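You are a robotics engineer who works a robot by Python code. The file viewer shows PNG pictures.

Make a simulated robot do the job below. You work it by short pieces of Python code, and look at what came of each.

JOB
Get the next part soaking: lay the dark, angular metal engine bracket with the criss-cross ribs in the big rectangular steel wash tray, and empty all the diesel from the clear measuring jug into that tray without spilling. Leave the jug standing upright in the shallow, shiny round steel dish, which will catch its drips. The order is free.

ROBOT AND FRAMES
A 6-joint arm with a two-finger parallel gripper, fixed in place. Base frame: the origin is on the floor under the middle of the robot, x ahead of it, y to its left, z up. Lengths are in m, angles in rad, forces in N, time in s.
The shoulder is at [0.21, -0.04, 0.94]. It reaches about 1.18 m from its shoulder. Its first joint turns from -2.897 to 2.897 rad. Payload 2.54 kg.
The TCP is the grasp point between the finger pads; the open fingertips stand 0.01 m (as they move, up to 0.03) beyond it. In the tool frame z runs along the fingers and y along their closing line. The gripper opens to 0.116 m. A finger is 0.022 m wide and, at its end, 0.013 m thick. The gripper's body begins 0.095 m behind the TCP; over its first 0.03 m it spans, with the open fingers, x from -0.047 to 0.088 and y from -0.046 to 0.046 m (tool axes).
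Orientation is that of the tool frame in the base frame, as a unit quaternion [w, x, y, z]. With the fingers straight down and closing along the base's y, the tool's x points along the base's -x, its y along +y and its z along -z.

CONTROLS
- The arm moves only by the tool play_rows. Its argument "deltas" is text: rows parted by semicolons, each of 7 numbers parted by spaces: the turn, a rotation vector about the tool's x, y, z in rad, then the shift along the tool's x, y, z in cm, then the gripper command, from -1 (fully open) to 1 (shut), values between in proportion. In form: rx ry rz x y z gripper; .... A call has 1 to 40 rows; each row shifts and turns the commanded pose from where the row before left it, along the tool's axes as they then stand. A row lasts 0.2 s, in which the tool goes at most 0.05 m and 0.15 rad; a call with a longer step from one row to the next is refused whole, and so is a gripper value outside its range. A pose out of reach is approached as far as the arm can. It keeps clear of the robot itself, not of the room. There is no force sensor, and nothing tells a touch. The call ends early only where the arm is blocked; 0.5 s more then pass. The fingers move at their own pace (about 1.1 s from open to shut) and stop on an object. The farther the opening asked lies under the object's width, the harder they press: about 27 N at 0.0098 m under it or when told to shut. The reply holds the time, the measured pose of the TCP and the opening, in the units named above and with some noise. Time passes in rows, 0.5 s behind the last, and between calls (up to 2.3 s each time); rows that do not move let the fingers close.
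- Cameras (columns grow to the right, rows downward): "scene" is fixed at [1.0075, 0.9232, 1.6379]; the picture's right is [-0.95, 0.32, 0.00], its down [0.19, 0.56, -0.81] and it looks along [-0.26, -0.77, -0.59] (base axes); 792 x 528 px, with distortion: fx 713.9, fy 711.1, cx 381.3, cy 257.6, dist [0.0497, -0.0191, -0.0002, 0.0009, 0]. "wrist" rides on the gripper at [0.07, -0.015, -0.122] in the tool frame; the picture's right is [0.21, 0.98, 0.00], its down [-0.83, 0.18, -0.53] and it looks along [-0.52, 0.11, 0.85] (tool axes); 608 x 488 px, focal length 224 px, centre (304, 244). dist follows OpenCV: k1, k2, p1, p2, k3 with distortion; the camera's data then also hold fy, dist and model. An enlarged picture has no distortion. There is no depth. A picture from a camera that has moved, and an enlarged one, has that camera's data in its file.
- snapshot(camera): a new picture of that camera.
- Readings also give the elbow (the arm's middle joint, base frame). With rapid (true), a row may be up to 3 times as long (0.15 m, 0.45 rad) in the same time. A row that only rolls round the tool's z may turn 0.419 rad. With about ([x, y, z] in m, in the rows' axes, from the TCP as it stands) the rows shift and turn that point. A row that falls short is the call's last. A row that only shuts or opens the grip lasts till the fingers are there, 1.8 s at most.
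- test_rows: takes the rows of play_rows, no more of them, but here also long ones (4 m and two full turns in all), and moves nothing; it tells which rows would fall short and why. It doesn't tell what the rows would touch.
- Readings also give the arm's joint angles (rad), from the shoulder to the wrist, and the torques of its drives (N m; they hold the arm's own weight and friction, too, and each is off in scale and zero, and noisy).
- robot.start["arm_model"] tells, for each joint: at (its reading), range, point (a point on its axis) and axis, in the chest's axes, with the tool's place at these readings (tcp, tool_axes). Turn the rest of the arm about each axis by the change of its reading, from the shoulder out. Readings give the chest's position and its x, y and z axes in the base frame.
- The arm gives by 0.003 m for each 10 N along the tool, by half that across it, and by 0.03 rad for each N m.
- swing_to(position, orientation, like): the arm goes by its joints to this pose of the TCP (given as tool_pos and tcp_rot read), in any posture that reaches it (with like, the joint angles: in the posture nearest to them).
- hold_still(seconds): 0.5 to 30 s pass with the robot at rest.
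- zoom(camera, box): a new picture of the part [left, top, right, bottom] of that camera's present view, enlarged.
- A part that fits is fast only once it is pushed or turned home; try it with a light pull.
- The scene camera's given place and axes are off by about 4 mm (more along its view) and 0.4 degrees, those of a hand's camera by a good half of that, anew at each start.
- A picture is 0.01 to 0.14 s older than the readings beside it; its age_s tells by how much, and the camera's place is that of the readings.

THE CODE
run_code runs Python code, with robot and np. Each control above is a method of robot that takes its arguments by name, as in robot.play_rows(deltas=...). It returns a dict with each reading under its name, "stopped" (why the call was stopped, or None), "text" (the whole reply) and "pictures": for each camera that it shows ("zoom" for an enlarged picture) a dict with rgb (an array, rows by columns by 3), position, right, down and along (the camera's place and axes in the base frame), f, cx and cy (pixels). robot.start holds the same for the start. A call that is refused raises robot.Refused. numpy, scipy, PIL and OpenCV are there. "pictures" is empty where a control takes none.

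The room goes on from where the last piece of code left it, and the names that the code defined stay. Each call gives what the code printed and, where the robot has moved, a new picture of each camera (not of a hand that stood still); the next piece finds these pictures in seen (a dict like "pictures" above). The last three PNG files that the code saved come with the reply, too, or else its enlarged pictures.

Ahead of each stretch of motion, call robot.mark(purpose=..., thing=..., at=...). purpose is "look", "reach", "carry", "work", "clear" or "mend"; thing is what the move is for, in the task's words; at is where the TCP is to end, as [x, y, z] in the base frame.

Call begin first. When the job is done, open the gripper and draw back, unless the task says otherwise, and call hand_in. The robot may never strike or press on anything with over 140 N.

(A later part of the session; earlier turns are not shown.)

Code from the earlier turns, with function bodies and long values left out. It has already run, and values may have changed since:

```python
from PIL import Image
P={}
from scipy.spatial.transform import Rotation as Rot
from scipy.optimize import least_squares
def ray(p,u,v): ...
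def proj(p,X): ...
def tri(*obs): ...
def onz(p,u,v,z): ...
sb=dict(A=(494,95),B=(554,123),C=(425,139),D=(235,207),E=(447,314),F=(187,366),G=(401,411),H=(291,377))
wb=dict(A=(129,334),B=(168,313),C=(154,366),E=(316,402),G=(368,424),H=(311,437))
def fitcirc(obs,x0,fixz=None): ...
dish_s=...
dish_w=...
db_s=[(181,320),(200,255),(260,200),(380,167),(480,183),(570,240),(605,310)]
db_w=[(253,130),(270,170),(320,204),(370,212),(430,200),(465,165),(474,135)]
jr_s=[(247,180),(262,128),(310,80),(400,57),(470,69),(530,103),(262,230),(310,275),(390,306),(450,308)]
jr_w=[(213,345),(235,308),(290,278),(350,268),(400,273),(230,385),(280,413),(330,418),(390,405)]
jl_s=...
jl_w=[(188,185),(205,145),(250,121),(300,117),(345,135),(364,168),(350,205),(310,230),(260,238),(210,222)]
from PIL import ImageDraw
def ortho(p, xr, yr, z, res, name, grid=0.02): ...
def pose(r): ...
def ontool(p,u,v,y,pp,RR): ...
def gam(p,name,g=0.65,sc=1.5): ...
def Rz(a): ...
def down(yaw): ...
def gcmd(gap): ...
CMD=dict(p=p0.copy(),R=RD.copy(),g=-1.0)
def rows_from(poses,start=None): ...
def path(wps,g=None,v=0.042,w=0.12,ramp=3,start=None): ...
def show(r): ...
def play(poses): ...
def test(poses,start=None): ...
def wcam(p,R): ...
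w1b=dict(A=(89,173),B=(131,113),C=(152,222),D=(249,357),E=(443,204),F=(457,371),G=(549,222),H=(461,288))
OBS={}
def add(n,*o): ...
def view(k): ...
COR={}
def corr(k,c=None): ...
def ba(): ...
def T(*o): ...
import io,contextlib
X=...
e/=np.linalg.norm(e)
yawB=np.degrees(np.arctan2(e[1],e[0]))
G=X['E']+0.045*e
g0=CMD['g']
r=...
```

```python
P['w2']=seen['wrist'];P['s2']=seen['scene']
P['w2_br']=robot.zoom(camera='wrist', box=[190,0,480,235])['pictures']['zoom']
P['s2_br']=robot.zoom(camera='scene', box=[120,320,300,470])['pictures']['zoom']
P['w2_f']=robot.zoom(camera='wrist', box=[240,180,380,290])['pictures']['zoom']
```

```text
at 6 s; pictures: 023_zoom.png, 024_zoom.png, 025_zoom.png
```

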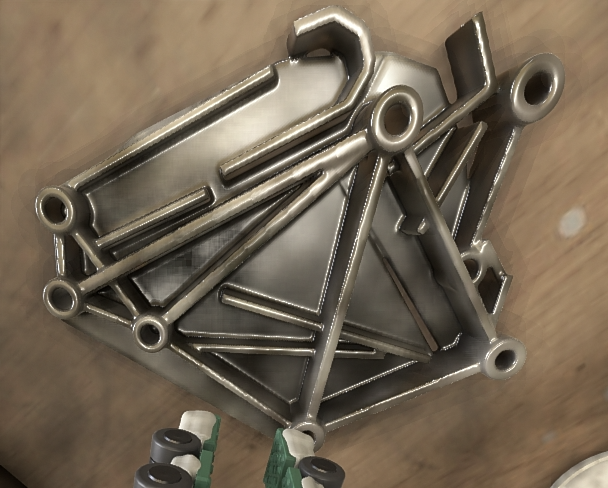

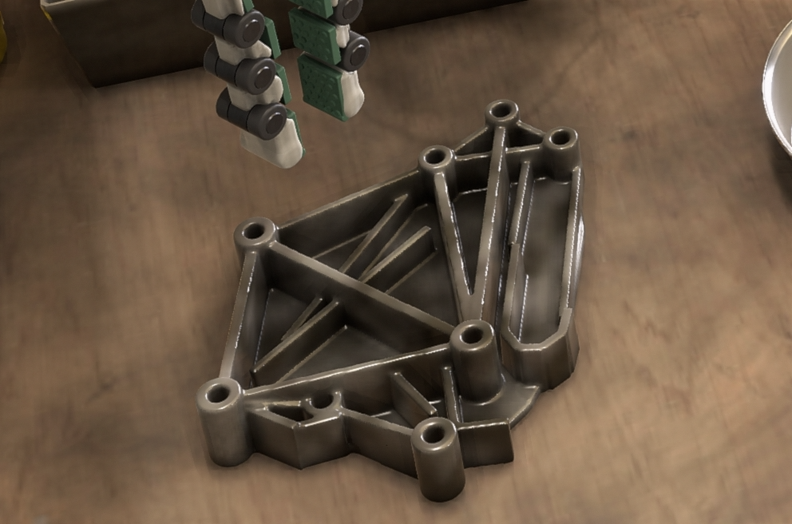

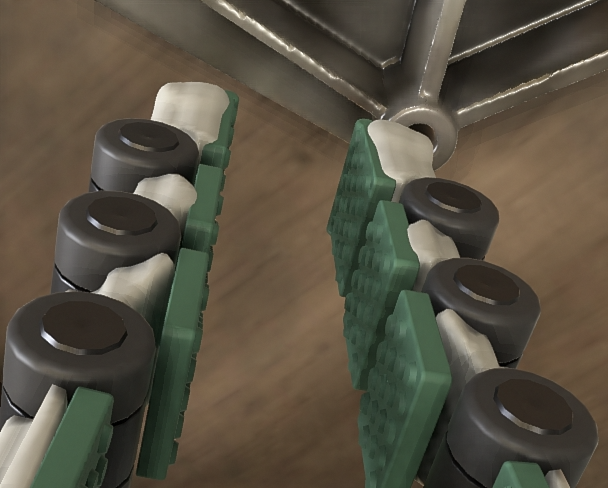

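```python
s2b=dict(A=(502,109),B=(562,136),C=(436,155),D=(255,231),E=(471,333),F=(219,392),G=(434,432),H=(322,400))
w2b=dict(A=(60,297),B=(53,207),C=(149,333),E=(397,117),F=(506,358),G=(539,87))
for k,v in w2b.items(): add(k+'2',('s2_br',*s2b[k]),('w2_br',*v))
add('sp0',('w2_br',571,220))
X=ba()
X['D2']=onz(corr('s2_br'),*s2b['D'],X['D'][2]);print('D2',X['D2'])
for k in 'ABCDEFG': print(k,X[k+'2']-X[k])
p2,R2=pose(r)
for uv in [(366,120),(329,231),(393,178)]: print(ontool(corr('w2_f'),*uv,0.0105,p2,R2))
for uv in [(238,94)]: print(ontool(corr('w2_f'),*uv,-0.0105,p2,R2))
tp=T(('w2_f',366,120),('s2_br',302,167))
tp2=T(('w2_f',236,93),('s2_br',345,120))
print(tp,R2.T@(tp[0]-p2),tp2,R2.T@(tp2[0]-p2))
ortho(corr('w2_br'),(0.92,1.12),(0.10,0.31),0.906,0.00025,'o_br.png',0.01)
```

```text
s [ 0.0009  0.0017 -0.0048 -0.0021 -0.0004 -0.0022]
w0 [-0.0003 -0.0001  0.0005 -0.0025  0.0008 -0.0055]
w1 [ 0.0046  0.0006 -0.005   0.0008  0.0137  0.0034]
w2 [-0.0019  0.      0.0017 -0.0008 -0.0037 -0.0003]
mount [-0.0004  0.0078  0.006  -0.0084  0.0064 -0.0024]
A [0.9672 0.082  0.9162] [0.3, 1.8, 1.1]
B [0.9466 0.1025 0.9124] [0.7, 0.6, 0.2]
C [0.9972 0.0986 0.9152] [0.6, 0.6, 0.9]
D [1.0715 0.121  0.9211] [0.9, 1.0]
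E [1.0028 0.2045 0.9228] [0.5, 1.4, 1.4]
F [1.0945 0.2007 0.9233] [0.6, 0.6]
G [1.0249 0.2422 0.9187] [0.6, 1.2, 1.2]
H [1.0604 0.2074 0.9123] [0.1, 0.2]
sp0 [1.0514 0.2837 0.8987] [2.0, 15.4, 1.7]
sp1 [1.0629 0.3179 0.8909] [0.2, 0.4]
sp2 [0.9969 0.3566 0.8899] [0.1, 0.2]
m1000 [0.7129 0.4082 1.0034] [0.6, 1.9, 1.0]
m750 [0.7145 0.4086 0.978 ] [0.0, 1.6, 1.0]
m500 [0.7163 0.4105 0.9499] [0.1, 0.8, 0.5]
m250 [0.7183 0.4117 0.9207] [0.4, 0.0, 0.3]
knot [0.6976 0.3915 0.8835] [0.0, 0.0]
tc4 [ 1.1276 -0.4809  0.9568] [1.3, 1.1]
A2 [0.9548 0.1191 0.8924] [0.1, 0.1]
B2 [0.9328 0.1396 0.8886] [0.5, 0.3]
C2 [0.9862 0.1371 0.8917] [1.1, 1.0]
E2 [0.9876 0.2483 0.9009] [0.9, 0.7]
F2 [1.0825 0.2471 0.9014] [0.8, 0.9]
G2 [1.0087 0.2882 0.8971] [0.4, 0.3]
D2 [1.0602 0.1877 0.9211]
A [-0.0125  0.0371 -0.0238]
B [-0.0138  0.0372 -0.0238]
C [-0.0109  0.0385 -0.0236]
D [-0.0113  0.0668  0.    ]
E [-0.0152  0.0438 -0.0219]
F [-0.012   0.0464 -0.0218]
G [-0.0161  0.046  -0.0216]
[0.004  0.0105 0.0185]
[-0.0183  0.0105  0.0227]
[ 0.0085  0.0105 -0.0098]
[ 0.0149 -0.0105 -0.0091]
(array([1.04  , 0.1628, 0.9267]), [0.0015, 0.0015]) [-0.0061  0.0151  0.0474] (array([1.0198, 0.149 , 0.9335]), [0.001, 0.001]) [-0.004  -0.0092  0.0406]
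at 6 s; pictures: o_br.png
```

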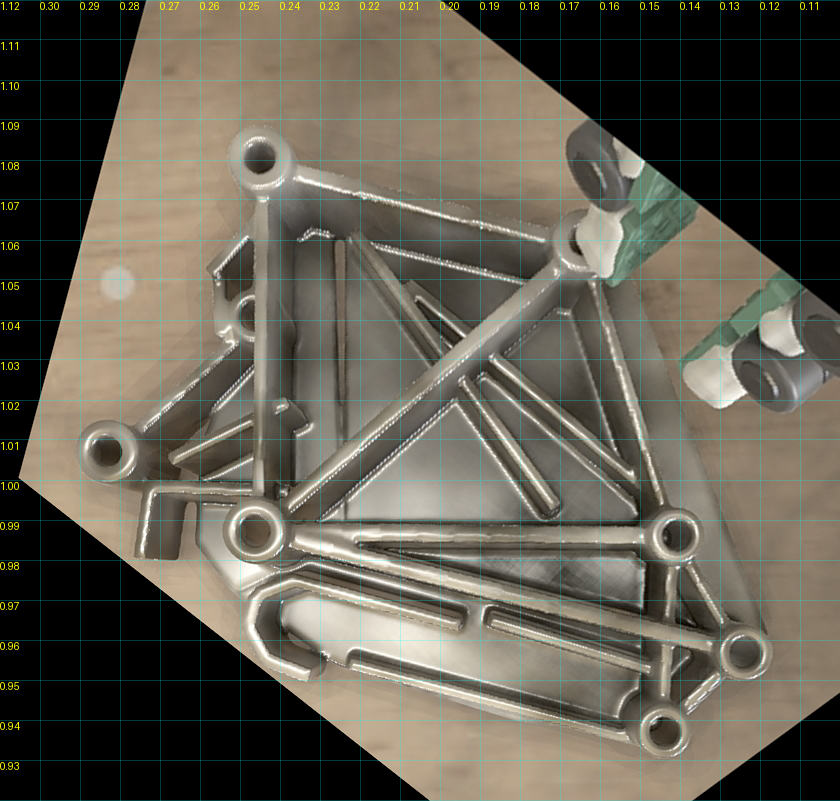

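```python
OBS['sp0']=OBS['sp0'][:2];add('sp1',('w2_br',571,220))
X=ba()
X['D2']=onz(corr('s2_br'),*s2b['D'],X['D'][2]);print('D2',X['D2'])
for k in 'ABCDEFG': print(k,X[k+'2']-X[k])
for uv in [(366,120),(329,231),(393,178)]: print(ontool(corr('w2_f'),*uv,0.0105,p2,R2))
tp=T(('w2_f',366,120),('s2_br',302,167))
tp2=T(('w2_f',236,93),('s2_br',345,120))
print(tp,R2.T@(tp[0]-p2),tp2,R2.T@(tp2[0]-p2))
e=X['D2']-X['E2'];e[2]=0;e/=np.linalg.norm(e);yawB=np.degrees(np.arctan2(e[1],e[0]));G=X['E2']+0.047*e;print(yawB,G)
xr=(0.96,1.08);yr=(0.15,0.28);res=0.00016
I=ortho(corr('w2_br'),xr,yr,0.906,res,None,0.01);d=ImageDraw.Draw(I)
n=np.array([-e[1],e[0],0])
for sg in (1,-1):
    pts=[G+a*e+sg*b*n for a,b in [(-.011,.01),(.011,.01),(.011,.023),(-.011,.023),(-.011,.01)]]
    d.line([((yr[1]-q[1])/res,(xr[1]-q[0])/res) for q in pts],fill=(255,0,0),width=2)
I.save('o_br.png')
```

```text
s [ 0.0026  0.0021  0.0014 -0.0008  0.0051 -0.0044]
w0 [-0.0002 -0.0001  0.0002  0.0006  0.0004 -0.0007]
w1 [-0.     -0.0001 -0.0002  0.0013 -0.0008  0.001 ]
w2 [ 0.0002  0.0003 -0.0001 -0.0005  0.0002  0.001 ]
mount [ 0.0003  0.0004 -0.0017  0.0034 -0.0004  0.0032]
A [0.9571 0.0693 0.9043] [0.2, 1.4, 0.9]
B [0.9363 0.0904 0.9007] [0.8, 1.1, 0.1]
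C [0.9874 0.0858 0.903 ] [0.5, 0.2, 0.4]
D [1.0627 0.1077 0.9082] [0.6, 0.6]
E [0.9934 0.1933 0.911 ] [0.2, 1.6, 1.0]
F [1.0862 0.1882 0.9101] [0.4, 0.4]
G [1.0158 0.2311 0.9064] [0.2, 0.9, 0.7]
H [1.0516 0.1954 0.8994] [0.4, 0.4]
sp0 [1.044  0.2644 0.8774] [0.3, 0.3]
sp1 [1.0539 0.3067 0.8772] [1.0, 1.1, 1.4]
sp2 [0.9878 0.3466 0.8775] [0.1, 0.1]
m1000 [0.703  0.4024 0.9971] [0.9, 1.1, 0.4]
m750 [0.7044 0.4027 0.9713] [0.1, 0.7, 0.4]
m500 [0.7059 0.4044 0.9428] [0.3, 0.3, 0.2]
m250 [0.7076 0.4055 0.9131] [0.6, 0.3, 0.6]
knot [0.6859 0.3853 0.8761] [0.2, 0.1]
tc4 [ 1.118  -0.5062  0.9419] [1.8, 1.4]
A2 [0.9464 0.133  0.9044] [0.1, 0.1]
B2 [0.9251 0.1526 0.9003] [0.1, 0.1]
C2 [0.9769 0.1498 0.9028] [0.4, 0.4]
E2 [0.9789 0.2574 0.9106] [0.7, 0.5]
F2 [1.0719 0.2556 0.9101] [0.1, 0.1]
G2 [0.9999 0.2964 0.9066] [0.8, 0.6]
D2 [1.0514 0.1754 0.9082]
A [-0.0107  0.0637  0.0001]
B [-0.0112  0.0623 -0.0005]
C [-0.0105  0.064  -0.0002]
D [-0.0112  0.0677  0.    ]
E [-0.0144  0.0641 -0.0004]
F [-0.0143  0.0674 -0.    ]
G [-0.0159  0.0653  0.0003]
[0.0164 0.0105 0.0163]
[-0.0065  0.0105  0.0217]
[ 0.0208  0.0105 -0.0127]
(array([1.0298, 0.1736, 0.9355]), [0.001, 0.001]) [0.0088 0.0141 0.0386] (array([1.01  , 0.1605, 0.9426]), [0.0005, 0.0005]) [ 0.0112 -0.0095  0.0315]
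-48.529407209037124 [1.0101 0.2222 0.9106]
at 6 s; pictures: o_br.png
```

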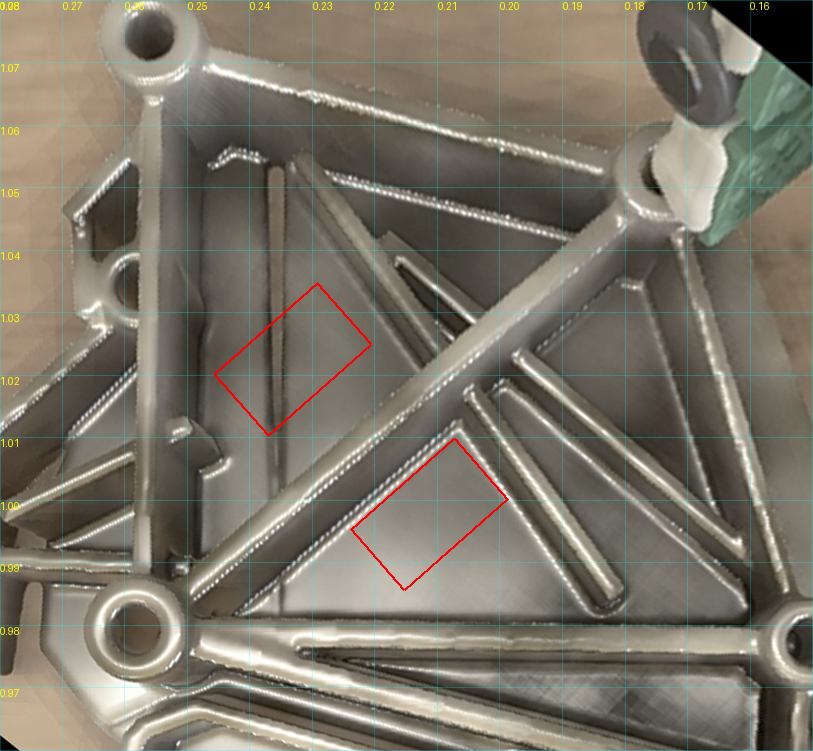

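```python
G=X['E2']+0.046*e
robot.mark(purpose='reach',thing='engine bracket',at=[G[0],G[1],0.920])
r=play(path([((G[0]+0.002,G[1]-0.008,0.962),down(yawB)),((G[0],G[1],0.945),down(yawB)),((G[0],G[1],0.920),down(yawB))],g=gcmd(0.016),v=0.016,ramp=2.5))
P['w3_f']=robot.zoom(camera='wrist', box=[200,120,420,300])['pictures']['zoom']
P['s3_br']=robot.zoom(camera='scene', box=[130,340,290,470])['pictures']['zoom']
```

```text
t 8.7 stop None p [1.0096 0.2241 0.9181] err [ 0.0002  0.0012 -0.0019] rot err [-0.0038  0.0061  0.0002] gap 0.016
 q [-0.319, 0.904, 0.0, 1.698, -0.002, 1.574, 1.168] tau [0.34, -43.75, -0.18, -14.23, -0.2, 0.11, 0.03]
at 9 s; pictures: scene, wrist, 027_zoom.png, 028_zoom.png
```

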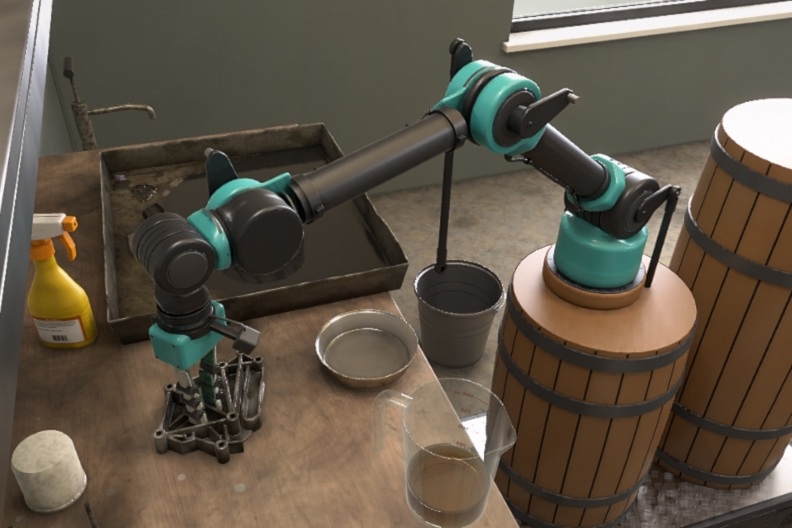

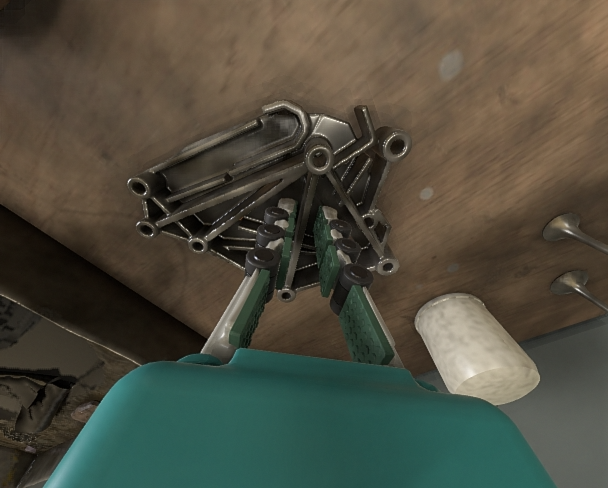

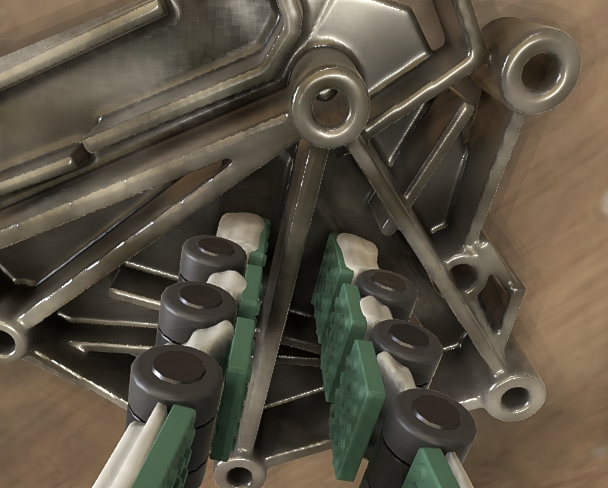

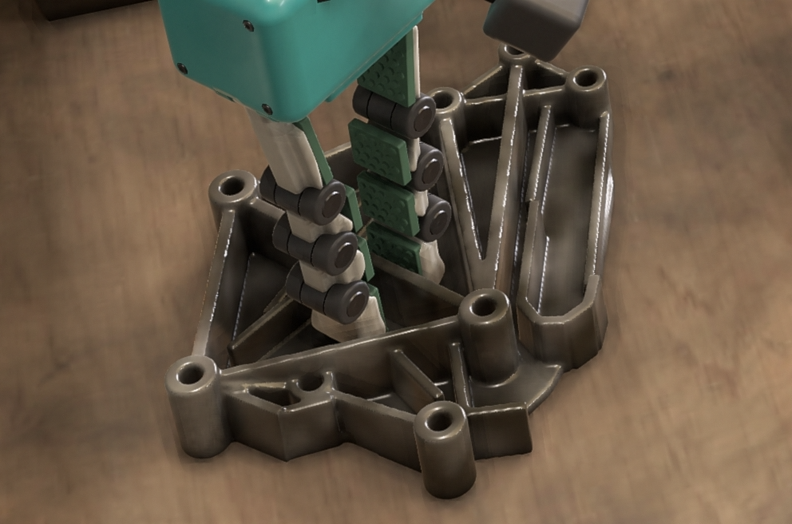

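```python
P['w3']=seen['wrist']
robot.mark(purpose='reach',thing='engine bracket',at=[G[0],G[1],0.920])
r=play([(CMD['p'],CMD['R'],1.0)])
robot.mark(purpose='carry',thing='engine bracket',at=[0.82,-0.36,0.925])
r=play(path([((G[0],G[1],0.95),down(yawB)),((G[0]-0.012,G[1]-0.012,1.0),down(yawB))],v=0.02,ramp=2))
P['w4_f']=robot.zoom(camera='wrist', box=[110,80,430,330])['pictures']['zoom']
P['s4_br']=robot.zoom(camera='scene', box=[110,280,300,470])['pictures']['zoom']
```

```text
t 9.4 stop None p [1.0092 0.2242 0.9182] err [-0.0002  0.0013 -0.0018] rot err [-0.0048  0.0088 -0.0024] gap 0.0057
 q [-0.319, 0.906, 0.0, 1.696, -0.002, 1.578, 1.168] tau [0.83, -43.43, 0.03, -14.36, -0.02, -0.29, -0.04]
t 11.1 stop None p [0.9977 0.2112 0.9984] err [ 0.0003  0.0003 -0.0016] rot err [-0.001   0.0026 -0.0024] gap 0.0057
 q [-0.309, 0.841, 0.0, 1.548, 0.0, 1.574, 1.157] tau [0.29, -43.34, -0.14, -16.44, -0.31, 0.17, 0.05]
at 11 s; pictures: scene, wrist, 032_zoom.png, 033_zoom.png
```

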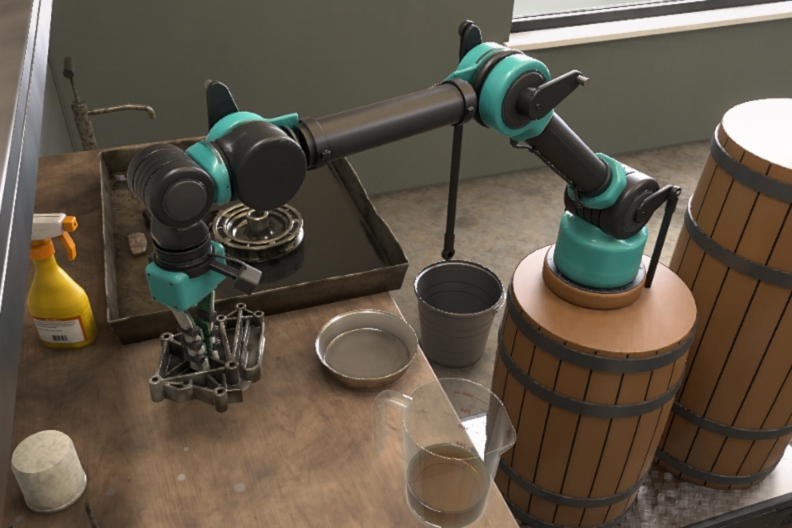

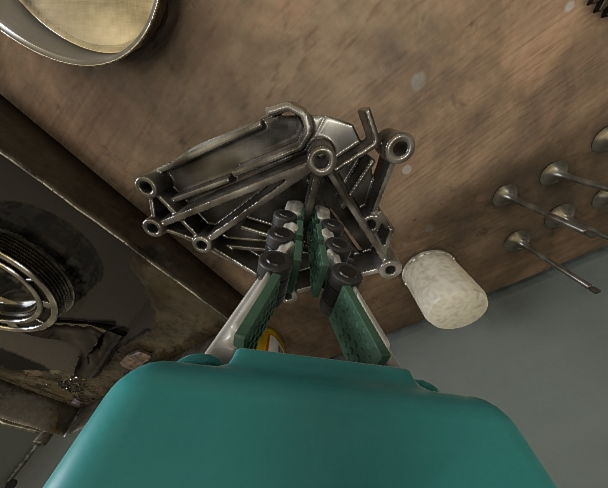

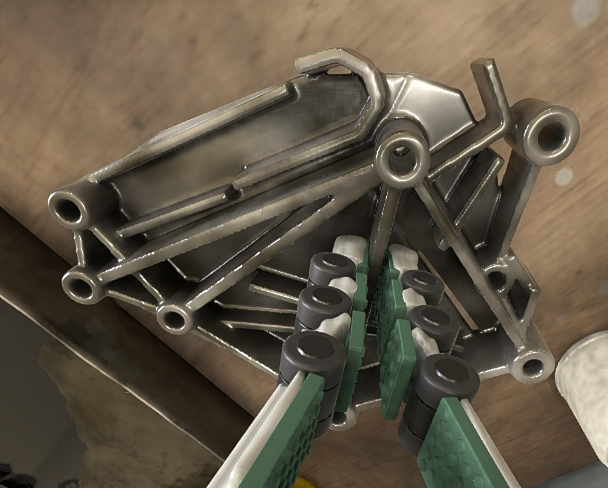

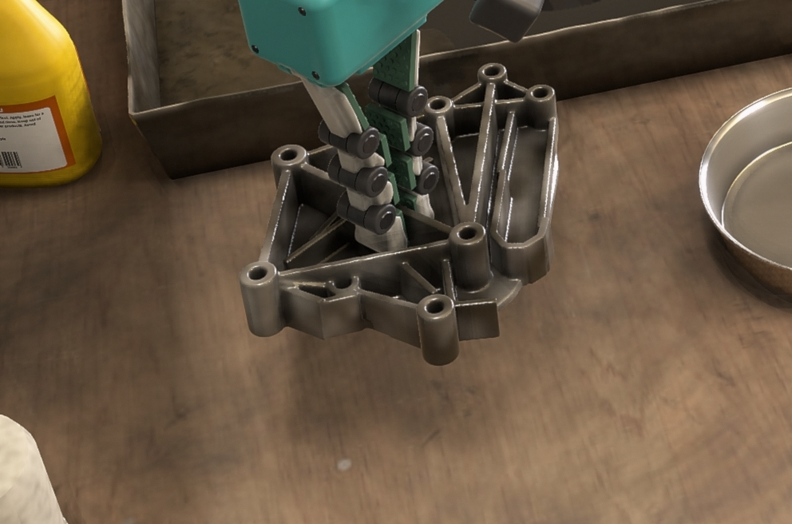

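```python
P['w4']=seen['wrist'];P['s4']=seen['scene']
print('hub',T(('s_pul',802/1.5,266/1.5),('w1',147,284)))
ring=[(551,350),(600,265),(700,212),(830,193),(950,210),(1040,265),(1061,320),(1020,400),(920,452),(780,474),(650,455),(575,405)]
for z in (0.91,0.92): print(z,fitcirc([(corr('s_pul'),[(a/1.5,b/1.5) for a,b in ring])],[.86,-.17,z,.08],fixz=z))
print('corner',T(('s_tray',693,329),('w1',203,129)))
cs=corr('s_tray')
for nm,uv in dict(c1=(92,446),c2=(693,329),c3=(521,45),c4=(76,106)).items(): print(nm,onz(cs,*uv,0.942))
for nm,uv in dict(f3=(519,90),f4=(97,147),f2=(658,333)).items(): print(nm,onz(cs,*uv,0.885))
print('rag',[onz(corr('s_pul'),a/1.5,b/1.5,0.89) for a,b in [(232,210),(600,250),(310,510),(155,270)]])
ortho(corr('s_tray'),(0.6,1.16),(-0.56,0.1),0.885,0.0007,'o_all.png',0.05)
```

```text
hub (array([ 0.8613, -0.1598,  0.9506]), [0.0005, 0.0005])
0.91 (array([ 0.8579, -0.1884, -0.356 ,  0.0821]), np.float64(0.001590198210520699))
0.92 (array([ 0.86  , -0.173 , -0.3533,  0.081 ]), np.float64(0.0015682770629604076))
corner (array([0.651 , 0.0449, 0.9338]), [0.0003, 0.0003])
c1 [1.1203 0.0509 0.942 ]
c2 [0.6549 0.0554 0.942 ]
c3 [ 0.6488 -0.4988  0.942 ]
c4 [ 1.1178 -0.502   0.942 ]
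f3 [ 0.6523 -0.5035  0.885 ]
f4 [ 1.1085 -0.5164  0.885 ]
f2 [ 0.6572 -0.0202  0.885 ]
rag [array([ 1.0287, -0.3545,  0.89  ]), array([ 0.912 , -0.2885,  0.89  ]), array([ 1.0207, -0.1652,  0.89  ]), array([ 1.0566, -0.3231,  0.89  ])]
at 11 s; pictures: o_all.png
```

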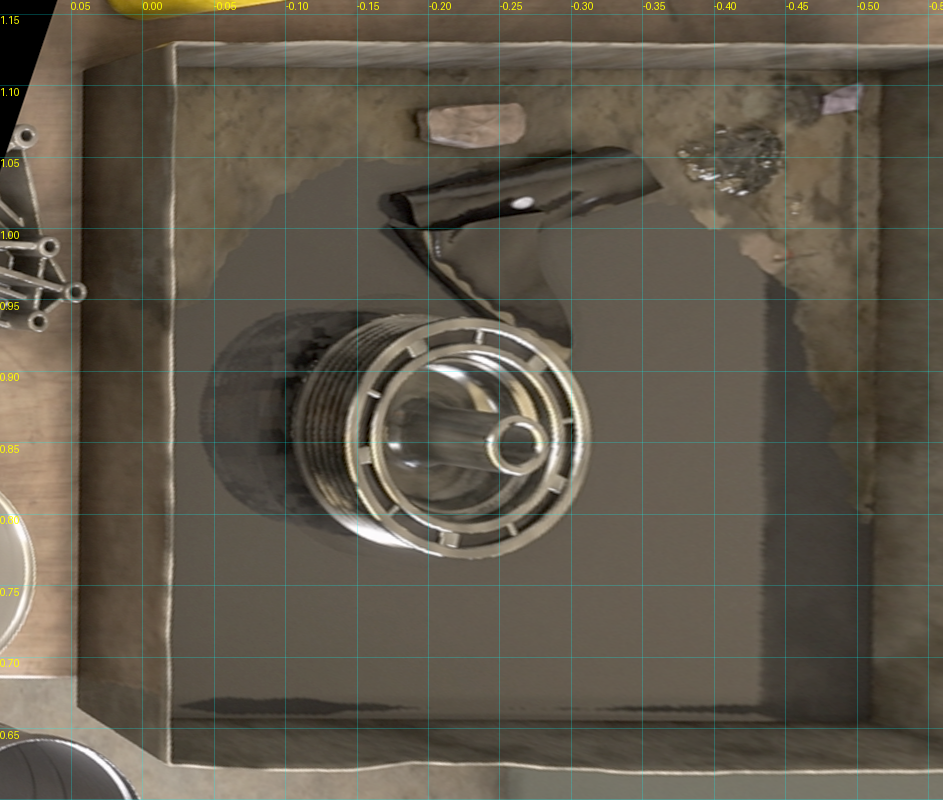

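```python
robot.mark(purpose='carry',thing='engine bracket',at=[0.81,-0.355,0.932])
ps=path([((0.965,0.12,1.04),down(yawB)),((0.835,-0.28,1.04),down(yawB)),((0.81,-0.355,0.985),down(yawB)),((0.81,-0.355,0.942),down(yawB))],v=0.036,ramp=4)
print(len(ps))
r=play(ps)
P['w5_f']=robot.zoom(camera='wrist', box=[60,20,480,350])['pictures']['zoom']
P['s5_br']=robot.zoom(camera='scene', box=[190,110,370,250])['pictures']['zoom']
```

```text
23
t 16.7 stop None p [ 0.8125 -0.3534  0.9411] err [ 0.0025  0.0016 -0.0009] rot err [-0.001   0.0026 -0.0024] gap 0.0057
 q [0.478, 0.492, 0.0, 1.944, -0.003, 1.573, 0.368] tau [0.77, -33.38, 0.14, -15.54, -0.37, 0.11, 0.04]
at 17 s; pictures: scene, wrist, 036_zoom.png, 037_zoom.png
```

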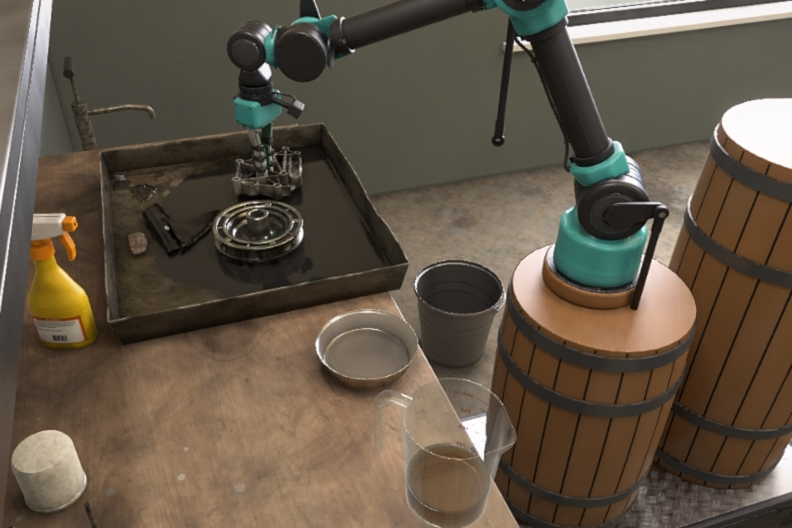

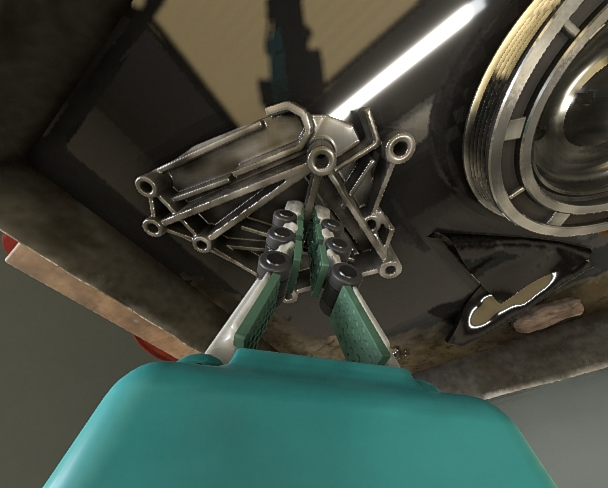

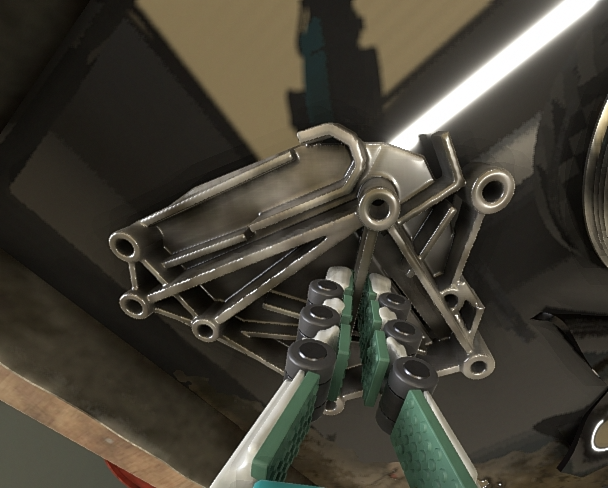

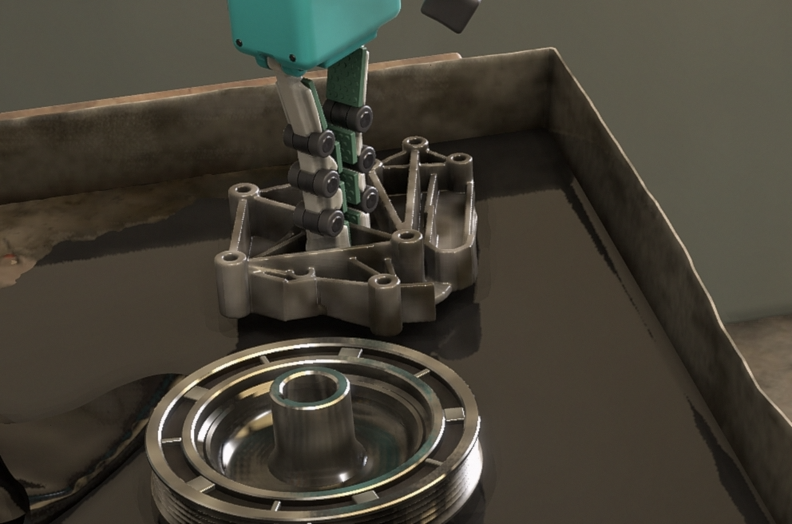

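```python
P['w5']=seen['wrist'];P['s5']=seen['scene']
for z in (0.931,0.927,0.923,0.920):
    r=play(path([((0.81,-0.355,z),down(yawB))],v=0.006,ramp=0))
    if r['joint torques'][3]>-14.2 or r['stopped']: break
P['s6_br']=robot.zoom(camera='scene', box=[200,125,340,230])['pictures']['zoom']
```

```text
t 17.6 stop None p [ 0.812  -0.3535  0.931 ] err [0.002  0.0015 0.    ] rot err [-0.001   0.0026 -0.0024] gap 0.0057
 q [0.48, 0.501, 0.0, 1.967, -0.003, 1.573, 0.368] tau [-0.15, -32.68, -0.03, -14.75, -0.26, 0.22, 0.12]
t 18.4 stop None p [ 0.8117 -0.3544  0.9271] err [0.0017 0.0006 0.0001] rot err [-0.001   0.0026 -0.0024] gap 0.0057
 q [0.48, 0.504, 0.0, 1.976, -0.005, 1.573, 0.368] tau [1.27, -32.53, 0.12, -14.64, -0.07, 0.13, -0.04]
t 18.9 stop None p [ 0.811  -0.3539  0.9228] err [ 0.001   0.0011 -0.0002] rot err [-0.003   0.0079 -0.0006] gap 0.0057
 q [0.478, 0.508, 0.0, 1.984, -0.005, 1.573, 0.37] tau [0.35, -32.97, -0.12, -14.42, -0.27, 0.09, 0.02]
t 19.3 stop None p [ 0.8111 -0.3537  0.9221] err [0.0011 0.0013 0.0021] rot err [-0.003   0.0079 -0.0006] gap 0.0057
 q [0.478, 0.51, 0.0, 1.986, -0.007, 1.573, 0.37] tau [-0.05, -31.73, 0.14, -12.11, 0.14, 0.25, -0.01]
at 19 s; pictures: scene, wrist, 043_zoom.png
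```

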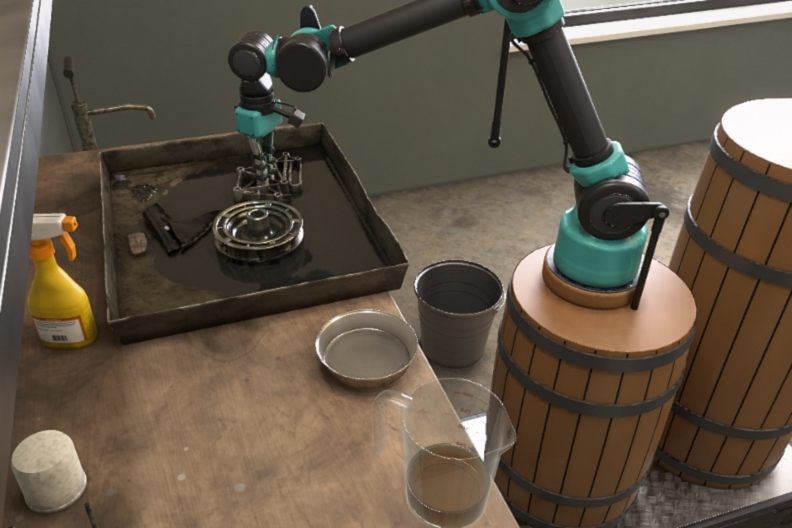

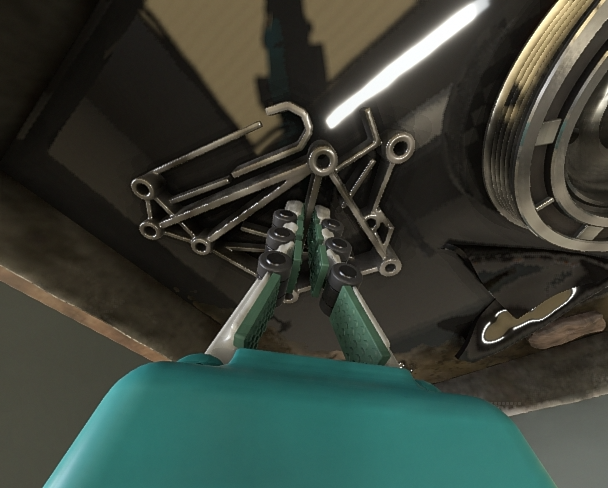

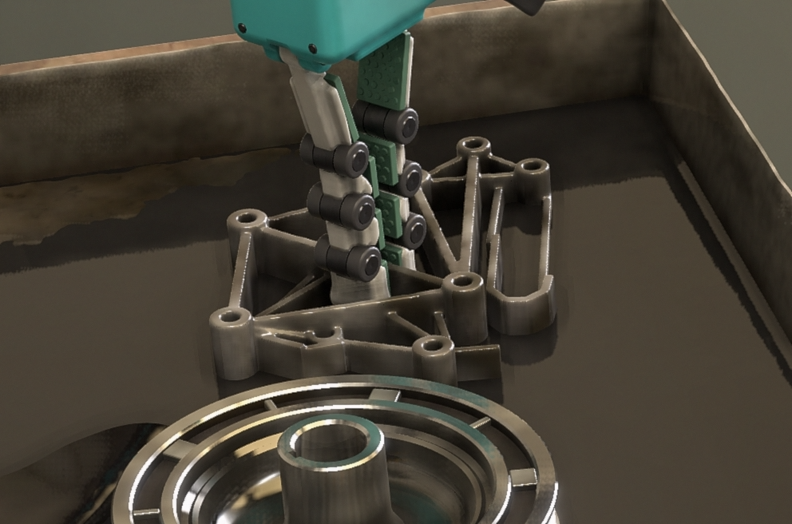

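```python
jr_w1=[(603,29),(540,56),(480,96),(420,152),(370,222),(342,290),(339,345),(360,390),(400,409),(450,414),(520,398),(580,372)]
jl_w1=[(414,150),(405,105),(380,76),(345,68),(300,78),(180,280),(200,303),(240,313),(290,302),(400,205)]
cj=corr('s_jug');cw=corr('w_jug');cw1=corr('w1_jug')
print('rim',fitcirc([(cj,jr_s),(cw,jr_w),(cw1,jr_w1)],[.75,.45,1.02,.06]))
print('liq',fitcirc([(cj,jl_s),(cw,jl_w),(cw1,jl_w1)],[.75,.45,.92,.05]))
print('spout',T(('s_jug',602,243),('w_jug',471,303)))
print('handle tip',T(('s_jug',174,293),('w_jug',126,224),('w1_jug',101,356)))
dish_w1=[(91,270),(110,180),(170,98),(250,50),(340,35),(430,52),(510,112),(555,190),(563,260),(545,345),(190,480),(130,408)]
print('dish',fitcirc([(corr('s_dish'),dish_s),(corr('w_br'),dish_w),(corr('w1_dish'),dish_w1)],[.77,.17,.91,.08]))
db_w1=[(134,255),(160,165),(230,92),(330,66),(430,100),(490,175),(504,245),(475,340),(400,412),(310,435),(210,405),(150,330)]
print('dish b',fitcirc([(corr('s_dish'),db_s),(corr('w_br'),db_w),(corr('w1_dish'),db_w1)],[.77,.17,.89,.06]))
P['s6_jug']=robot.zoom(camera='scene', box=[360,360,540,528])['pictures']['zoom']
P['s6_jb']=robot.zoom(camera='scene', box=[385,440,517,528])['pictures']['zoom']
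gam(P['s6_jb'],'a.png',0.9);gam(P['w_jug'],'b.png',1,2);gam(P['w1_jug'],'c.png',1,2)
print(np.abs(P['s6_jug']['rgb'].astype(float)-P['s_jug']['rgb']).mean())
```

```text
rim (array([0.748 , 0.4405, 1.0214, 0.0591]), np.float64(0.003997883466139149))
liq (array([0.7486, 0.4391, 0.9134, 0.05  ]), np.float64(0.002133596897084887))
spout (array([0.699 , 0.4903, 1.0239]), [0.0006, 0.0006])
handle tip (array([0.8129, 0.371 , 0.9011]), [0.0007, 0.0017, 0.002])
dish (array([0.7706, 0.1876, 0.9182, 0.0748]), np.float64(0.005239692910221652))
dish b (array([0.771 , 0.1879, 0.8888, 0.0629]), np.float64(0.001458064816686075))
21.469374084355
at 19 s; pictures: a.png, b.png, c.png
```

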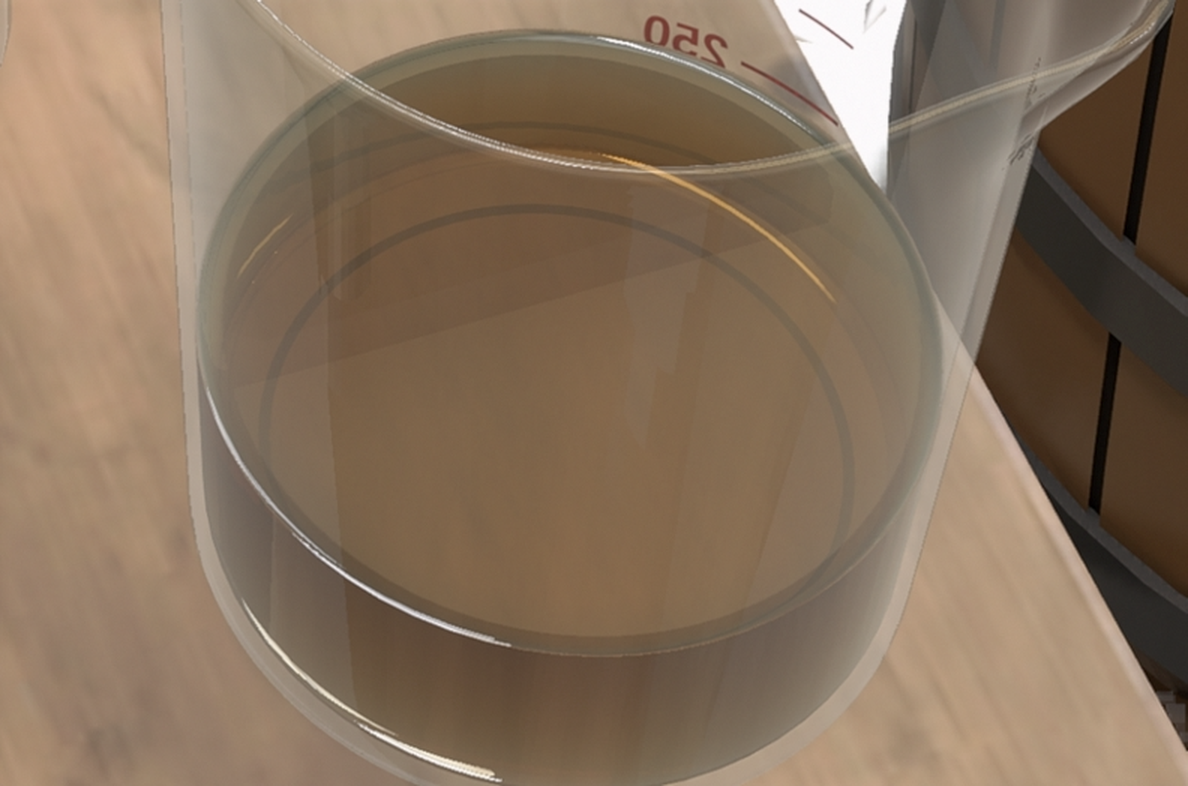

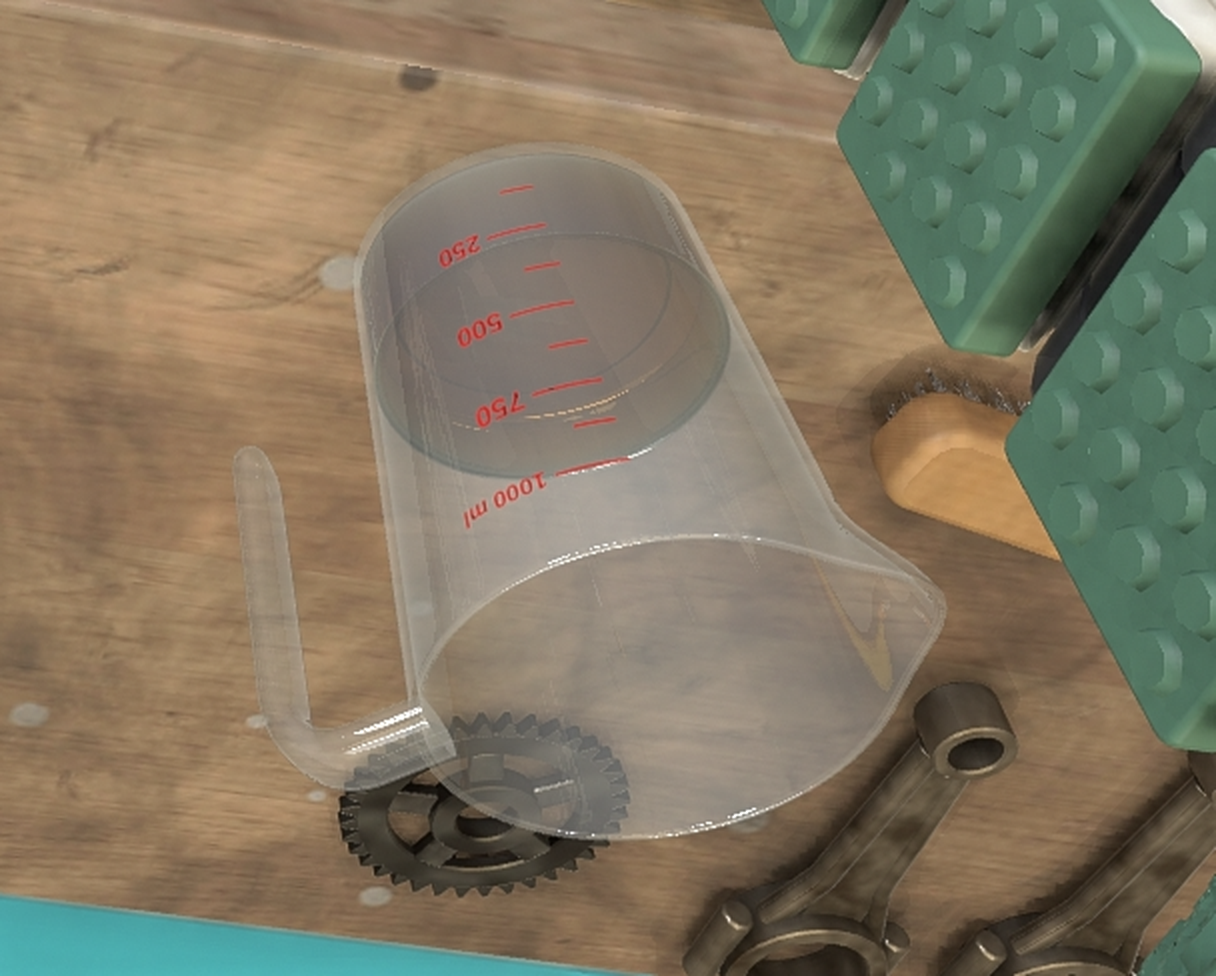

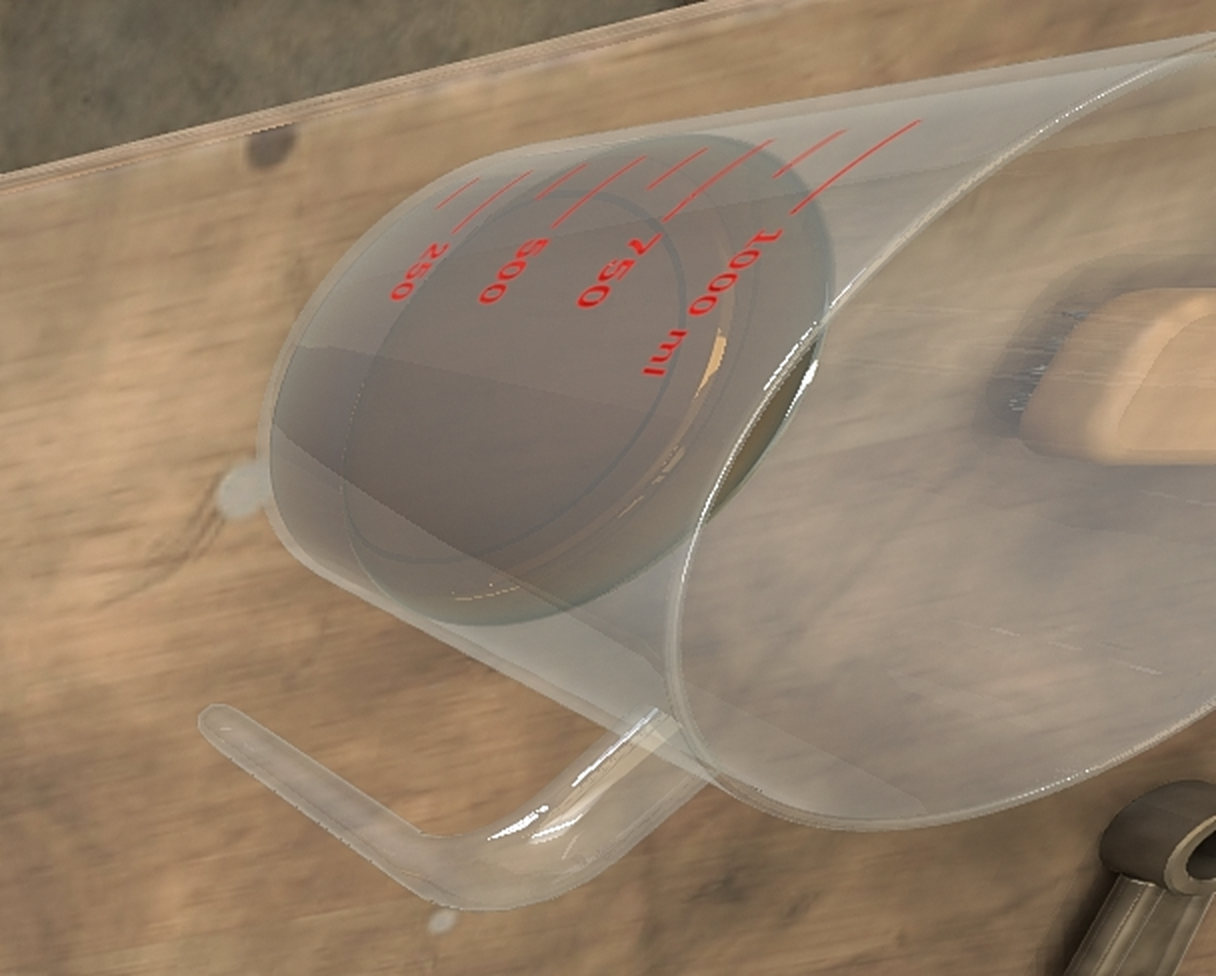

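```python
sil=[(cw,[(357/2,300/2),(380/2,500/2),(403/2,670/2),(700/2,240/2),(760/2,355/2),(820/2,475/2)]),
     (cw1,[(560/2,143/2),(800/2,102/2),(1100/2,52/2),(330/2,580/2),(520/2,682/2),(680/2,765/2)]),
     (corr('s6_jb'),[(161/1.5,20/1.5),(175/1.5,250/1.5),(192/1.5,510/1.5),(912/1.5,580/1.5),(965/1.5,400/1.5),(1025/1.5,200/1.5)])]
zz=np.linspace(0.86,1.04,721)
def sres(x):
    out=[]
    for c,pts in sil:
        for u,v in pts:
            o,d=ray(c,u,v);Q=o+np.outer((zz-o[2])/d[2],d)
            out.append((np.hypot(Q[:,0]-x[0],Q[:,1]-x[1])-(x[2]+x[3]*(zz-0.877))).min())
    return out
o=least_squares(sres,[.748,.44,.05,.05],x_scale=[1,1,1,10]);print(o.x,o.fun)
JC=o.x[:2];print('dia at',[(z,round(2*(o.x[2]+o.x[3]*(z-.877)),4)) for z in (.88,.9,.92,.94,.96,1.0,1.02)])
Image.fromarray(np.vstack([P['s_jug']['rgb'],P['s6_jug']['rgb']])).save('a.png')
hd=np.array([np.cos(np.radians(-46)),np.sin(np.radians(-46)),0]);hn=np.array([-hd[1],hd[0],0]);J0=np.r_[JC,0]
def onplane(c,u,v):
    o,d=ray(c,u,v);Q=o+d*((J0-o)@hn)/(d@hn);return round((Q-J0)@hd,4),round(Q[2],4)
print([onplane(cw,a/2,b/2) for a,b in [(250,447),(234,470),(277,485),(262,710),(308,720),(330,780),(335,730),(420,705),(452,755)]])
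print([onplane(cw1,a/2,b/2) for a,b in [(200,720),(240,708),(210,742),(415,832),(430,895),(500,908),(480,840),(655,710),(705,785)]])
```

```text
[0.7485 0.439  0.0498 0.0705] [-0.0004  0.0005  0.0003  0.0001  0.     -0.0006 -0.0004 -0.0001 -0.0001
  0.0001  0.0001 -0.0004 -0.0003 -0.      0.0002 -0.0001  0.0003  0.0008]
dia at [(0.88, np.float64(0.1001)), (0.9, np.float64(0.1029)), (0.92, np.float64(0.1058)), (0.94, np.float64(0.1086)), (0.96, np.float64(0.1114)), (1.0, np.float64(0.117)), (1.02, np.float64(0.1198))]
[(np.float64(0.0945), np.float64(0.9019)), (np.float64(0.1007), np.float64(0.9077)), (np.float64(0.0881), np.float64(0.9188)), (np.float64(0.1033), np.float64(0.9874)), (np.float64(0.0908), np.float64(0.995)), (np.float64(0.0875), np.float64(1.0135)), (np.float64(0.0838), np.float64(1.0005)), (np.float64(0.0596), np.float64(1.002)), (np.float64(0.0542), np.float64(1.0183))]
[(np.float64(0.0945), np.float64(0.8984)), (np.float64(0.0873), np.float64(0.9071)), (np.float64(0.0976), np.float64(0.9085)), (np.float64(0.0915), np.float64(0.982)), (np.float64(0.1001), np.float64(0.9984)), (np.float64(0.0954), np.float64(1.0128)), (np.float64(0.0868), np.float64(0.9959)), (np.float64(0.0531), np.float64(0.9996)), (np.float64(0.0615), np.float64(1.021))]
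at 19 s; pictures: a.png
```

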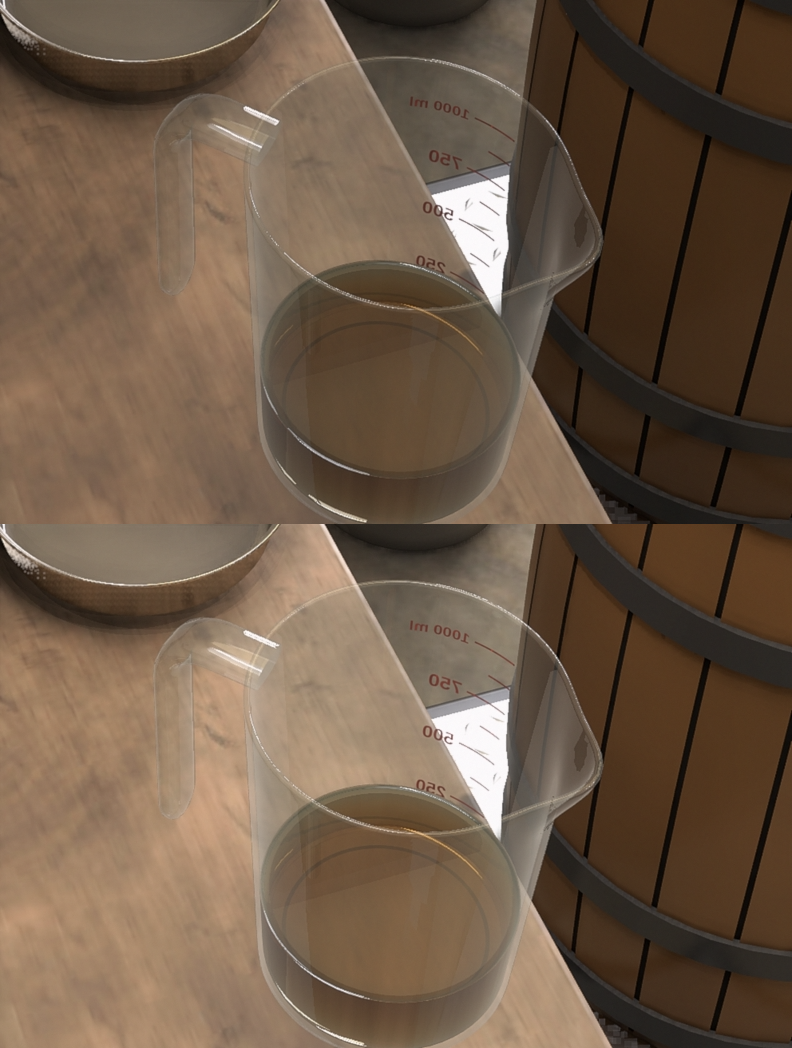

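```python
def jugR(sp,tilt):
    # jug axes: a = spout direction, n, b = up; tilt about the horizontal normal toward the spout
    return Rz(sp)@Rot.from_euler('y',tilt,degrees=True).as_matrix()
PITCH=60
c,sn=np.cos(np.radians(PITCH)),np.sin(np.radians(PITCH))
zt=np.array([c,0,-sn]);xt=np.array([sn,0,c]);RTJ=np.c_[xt,np.cross(zt,xt),zt]
ZB=0.877
PTJ=np.array([-0.095,0,0.962-ZB])-0.010*zt      # TCP in jug frame (origin at base centre)
LIP=np.array([0.071,0,0.146])
SP=133.8;JB=np.r_[JC,ZB]
def tcp_from_jug(pb,Rj): return pb+Rj@PTJ,Rj@RTJ
def tcp_from_lip(pl,Rj): return tcp_from_jug(np.array(pl)-Rj@LIP,Rj)
pg,Rg=tcp_from_jug(JB,jugR(SP,0));pre=pg-0.075*Rg[:,2]
print(pg,pre,Rot.from_matrix(Rg@down(yawB).T).as_rotvec())
up=np.array([0.811,-0.354,0.975])
test(path([(up,down(yawB)),((0.82,-0.25,1.05),down(yawB)),((0.86,0.25,1.07),Rg),(pre,Rg),(pg,Rg)],v=.049))
for sp in (105,115):
    seq=[tcp_from_jug(JB+[0,0,0.1],jugR(SP,0)),tcp_from_jug(np.array([.78,.15,.99]),jugR(120,0)),tcp_from_lip((.765,-.08,1.11),jugR(sp,15)),tcp_from_lip((.765,-.115,1.02),jugR(sp,60)),tcp_from_lip((.765,-.115,.96),jugR(sp,90)),tcp_from_lip((.765,-.115,.96),jugR(sp,115))]
    cur=(CMD['p'],CMD['R']);test([(pg,Rg,0)]+[(a,b,0) for a,b in seq]+[(*tcp_from_jug(np.array([.771,.188,.88]),jugR(sp,0)),0)])
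# volume left in the jug as a function of tilt
g=np.mgrid[-.06:.075:.0015,-.06:.06:.0015,.004:.145:.0015].reshape(3,-1).T
ins=g[np.hypot(g[:,0],g[:,1])<0.0478+0.0705*g[:,2]]
print('fill',(ins[:,2]<0.0364).sum()*.0015**3*1e6)
for th in range(50,95,5):
    Rj=jugR(0,th);print(th,round(((ins-(LIP-[.002,0,0]))@Rj[2]<0).sum()*.0015**3*1e6),'low edge',(Rj@(np.array([.05,0,0])-LIP)).round(3))
```

```text
[0.8177 0.3668 0.9707] [0.8437 0.3398 1.0356] [0.3852 0.3547 0.0397]
every row is in reach
every row is in reach
every row is in reach
fill 251.02575000000002
50 501 low edge [-0.125  0.    -0.078]
55 380 low edge [-0.132  0.    -0.067]
60 267 low edge [-0.137  0.    -0.055]
65 170 low edge [-0.141  0.    -0.043]
70 90 low edge [-0.144  0.    -0.03 ]
75 32 low edge [-0.146  0.    -0.018]
80 2 low edge [-0.147  0.    -0.005]
85 0 low edge [-0.147  0.     0.008]
90 0 low edge [-0.146  0.     0.021]
at 19 s; pictures: scene, wrist
```

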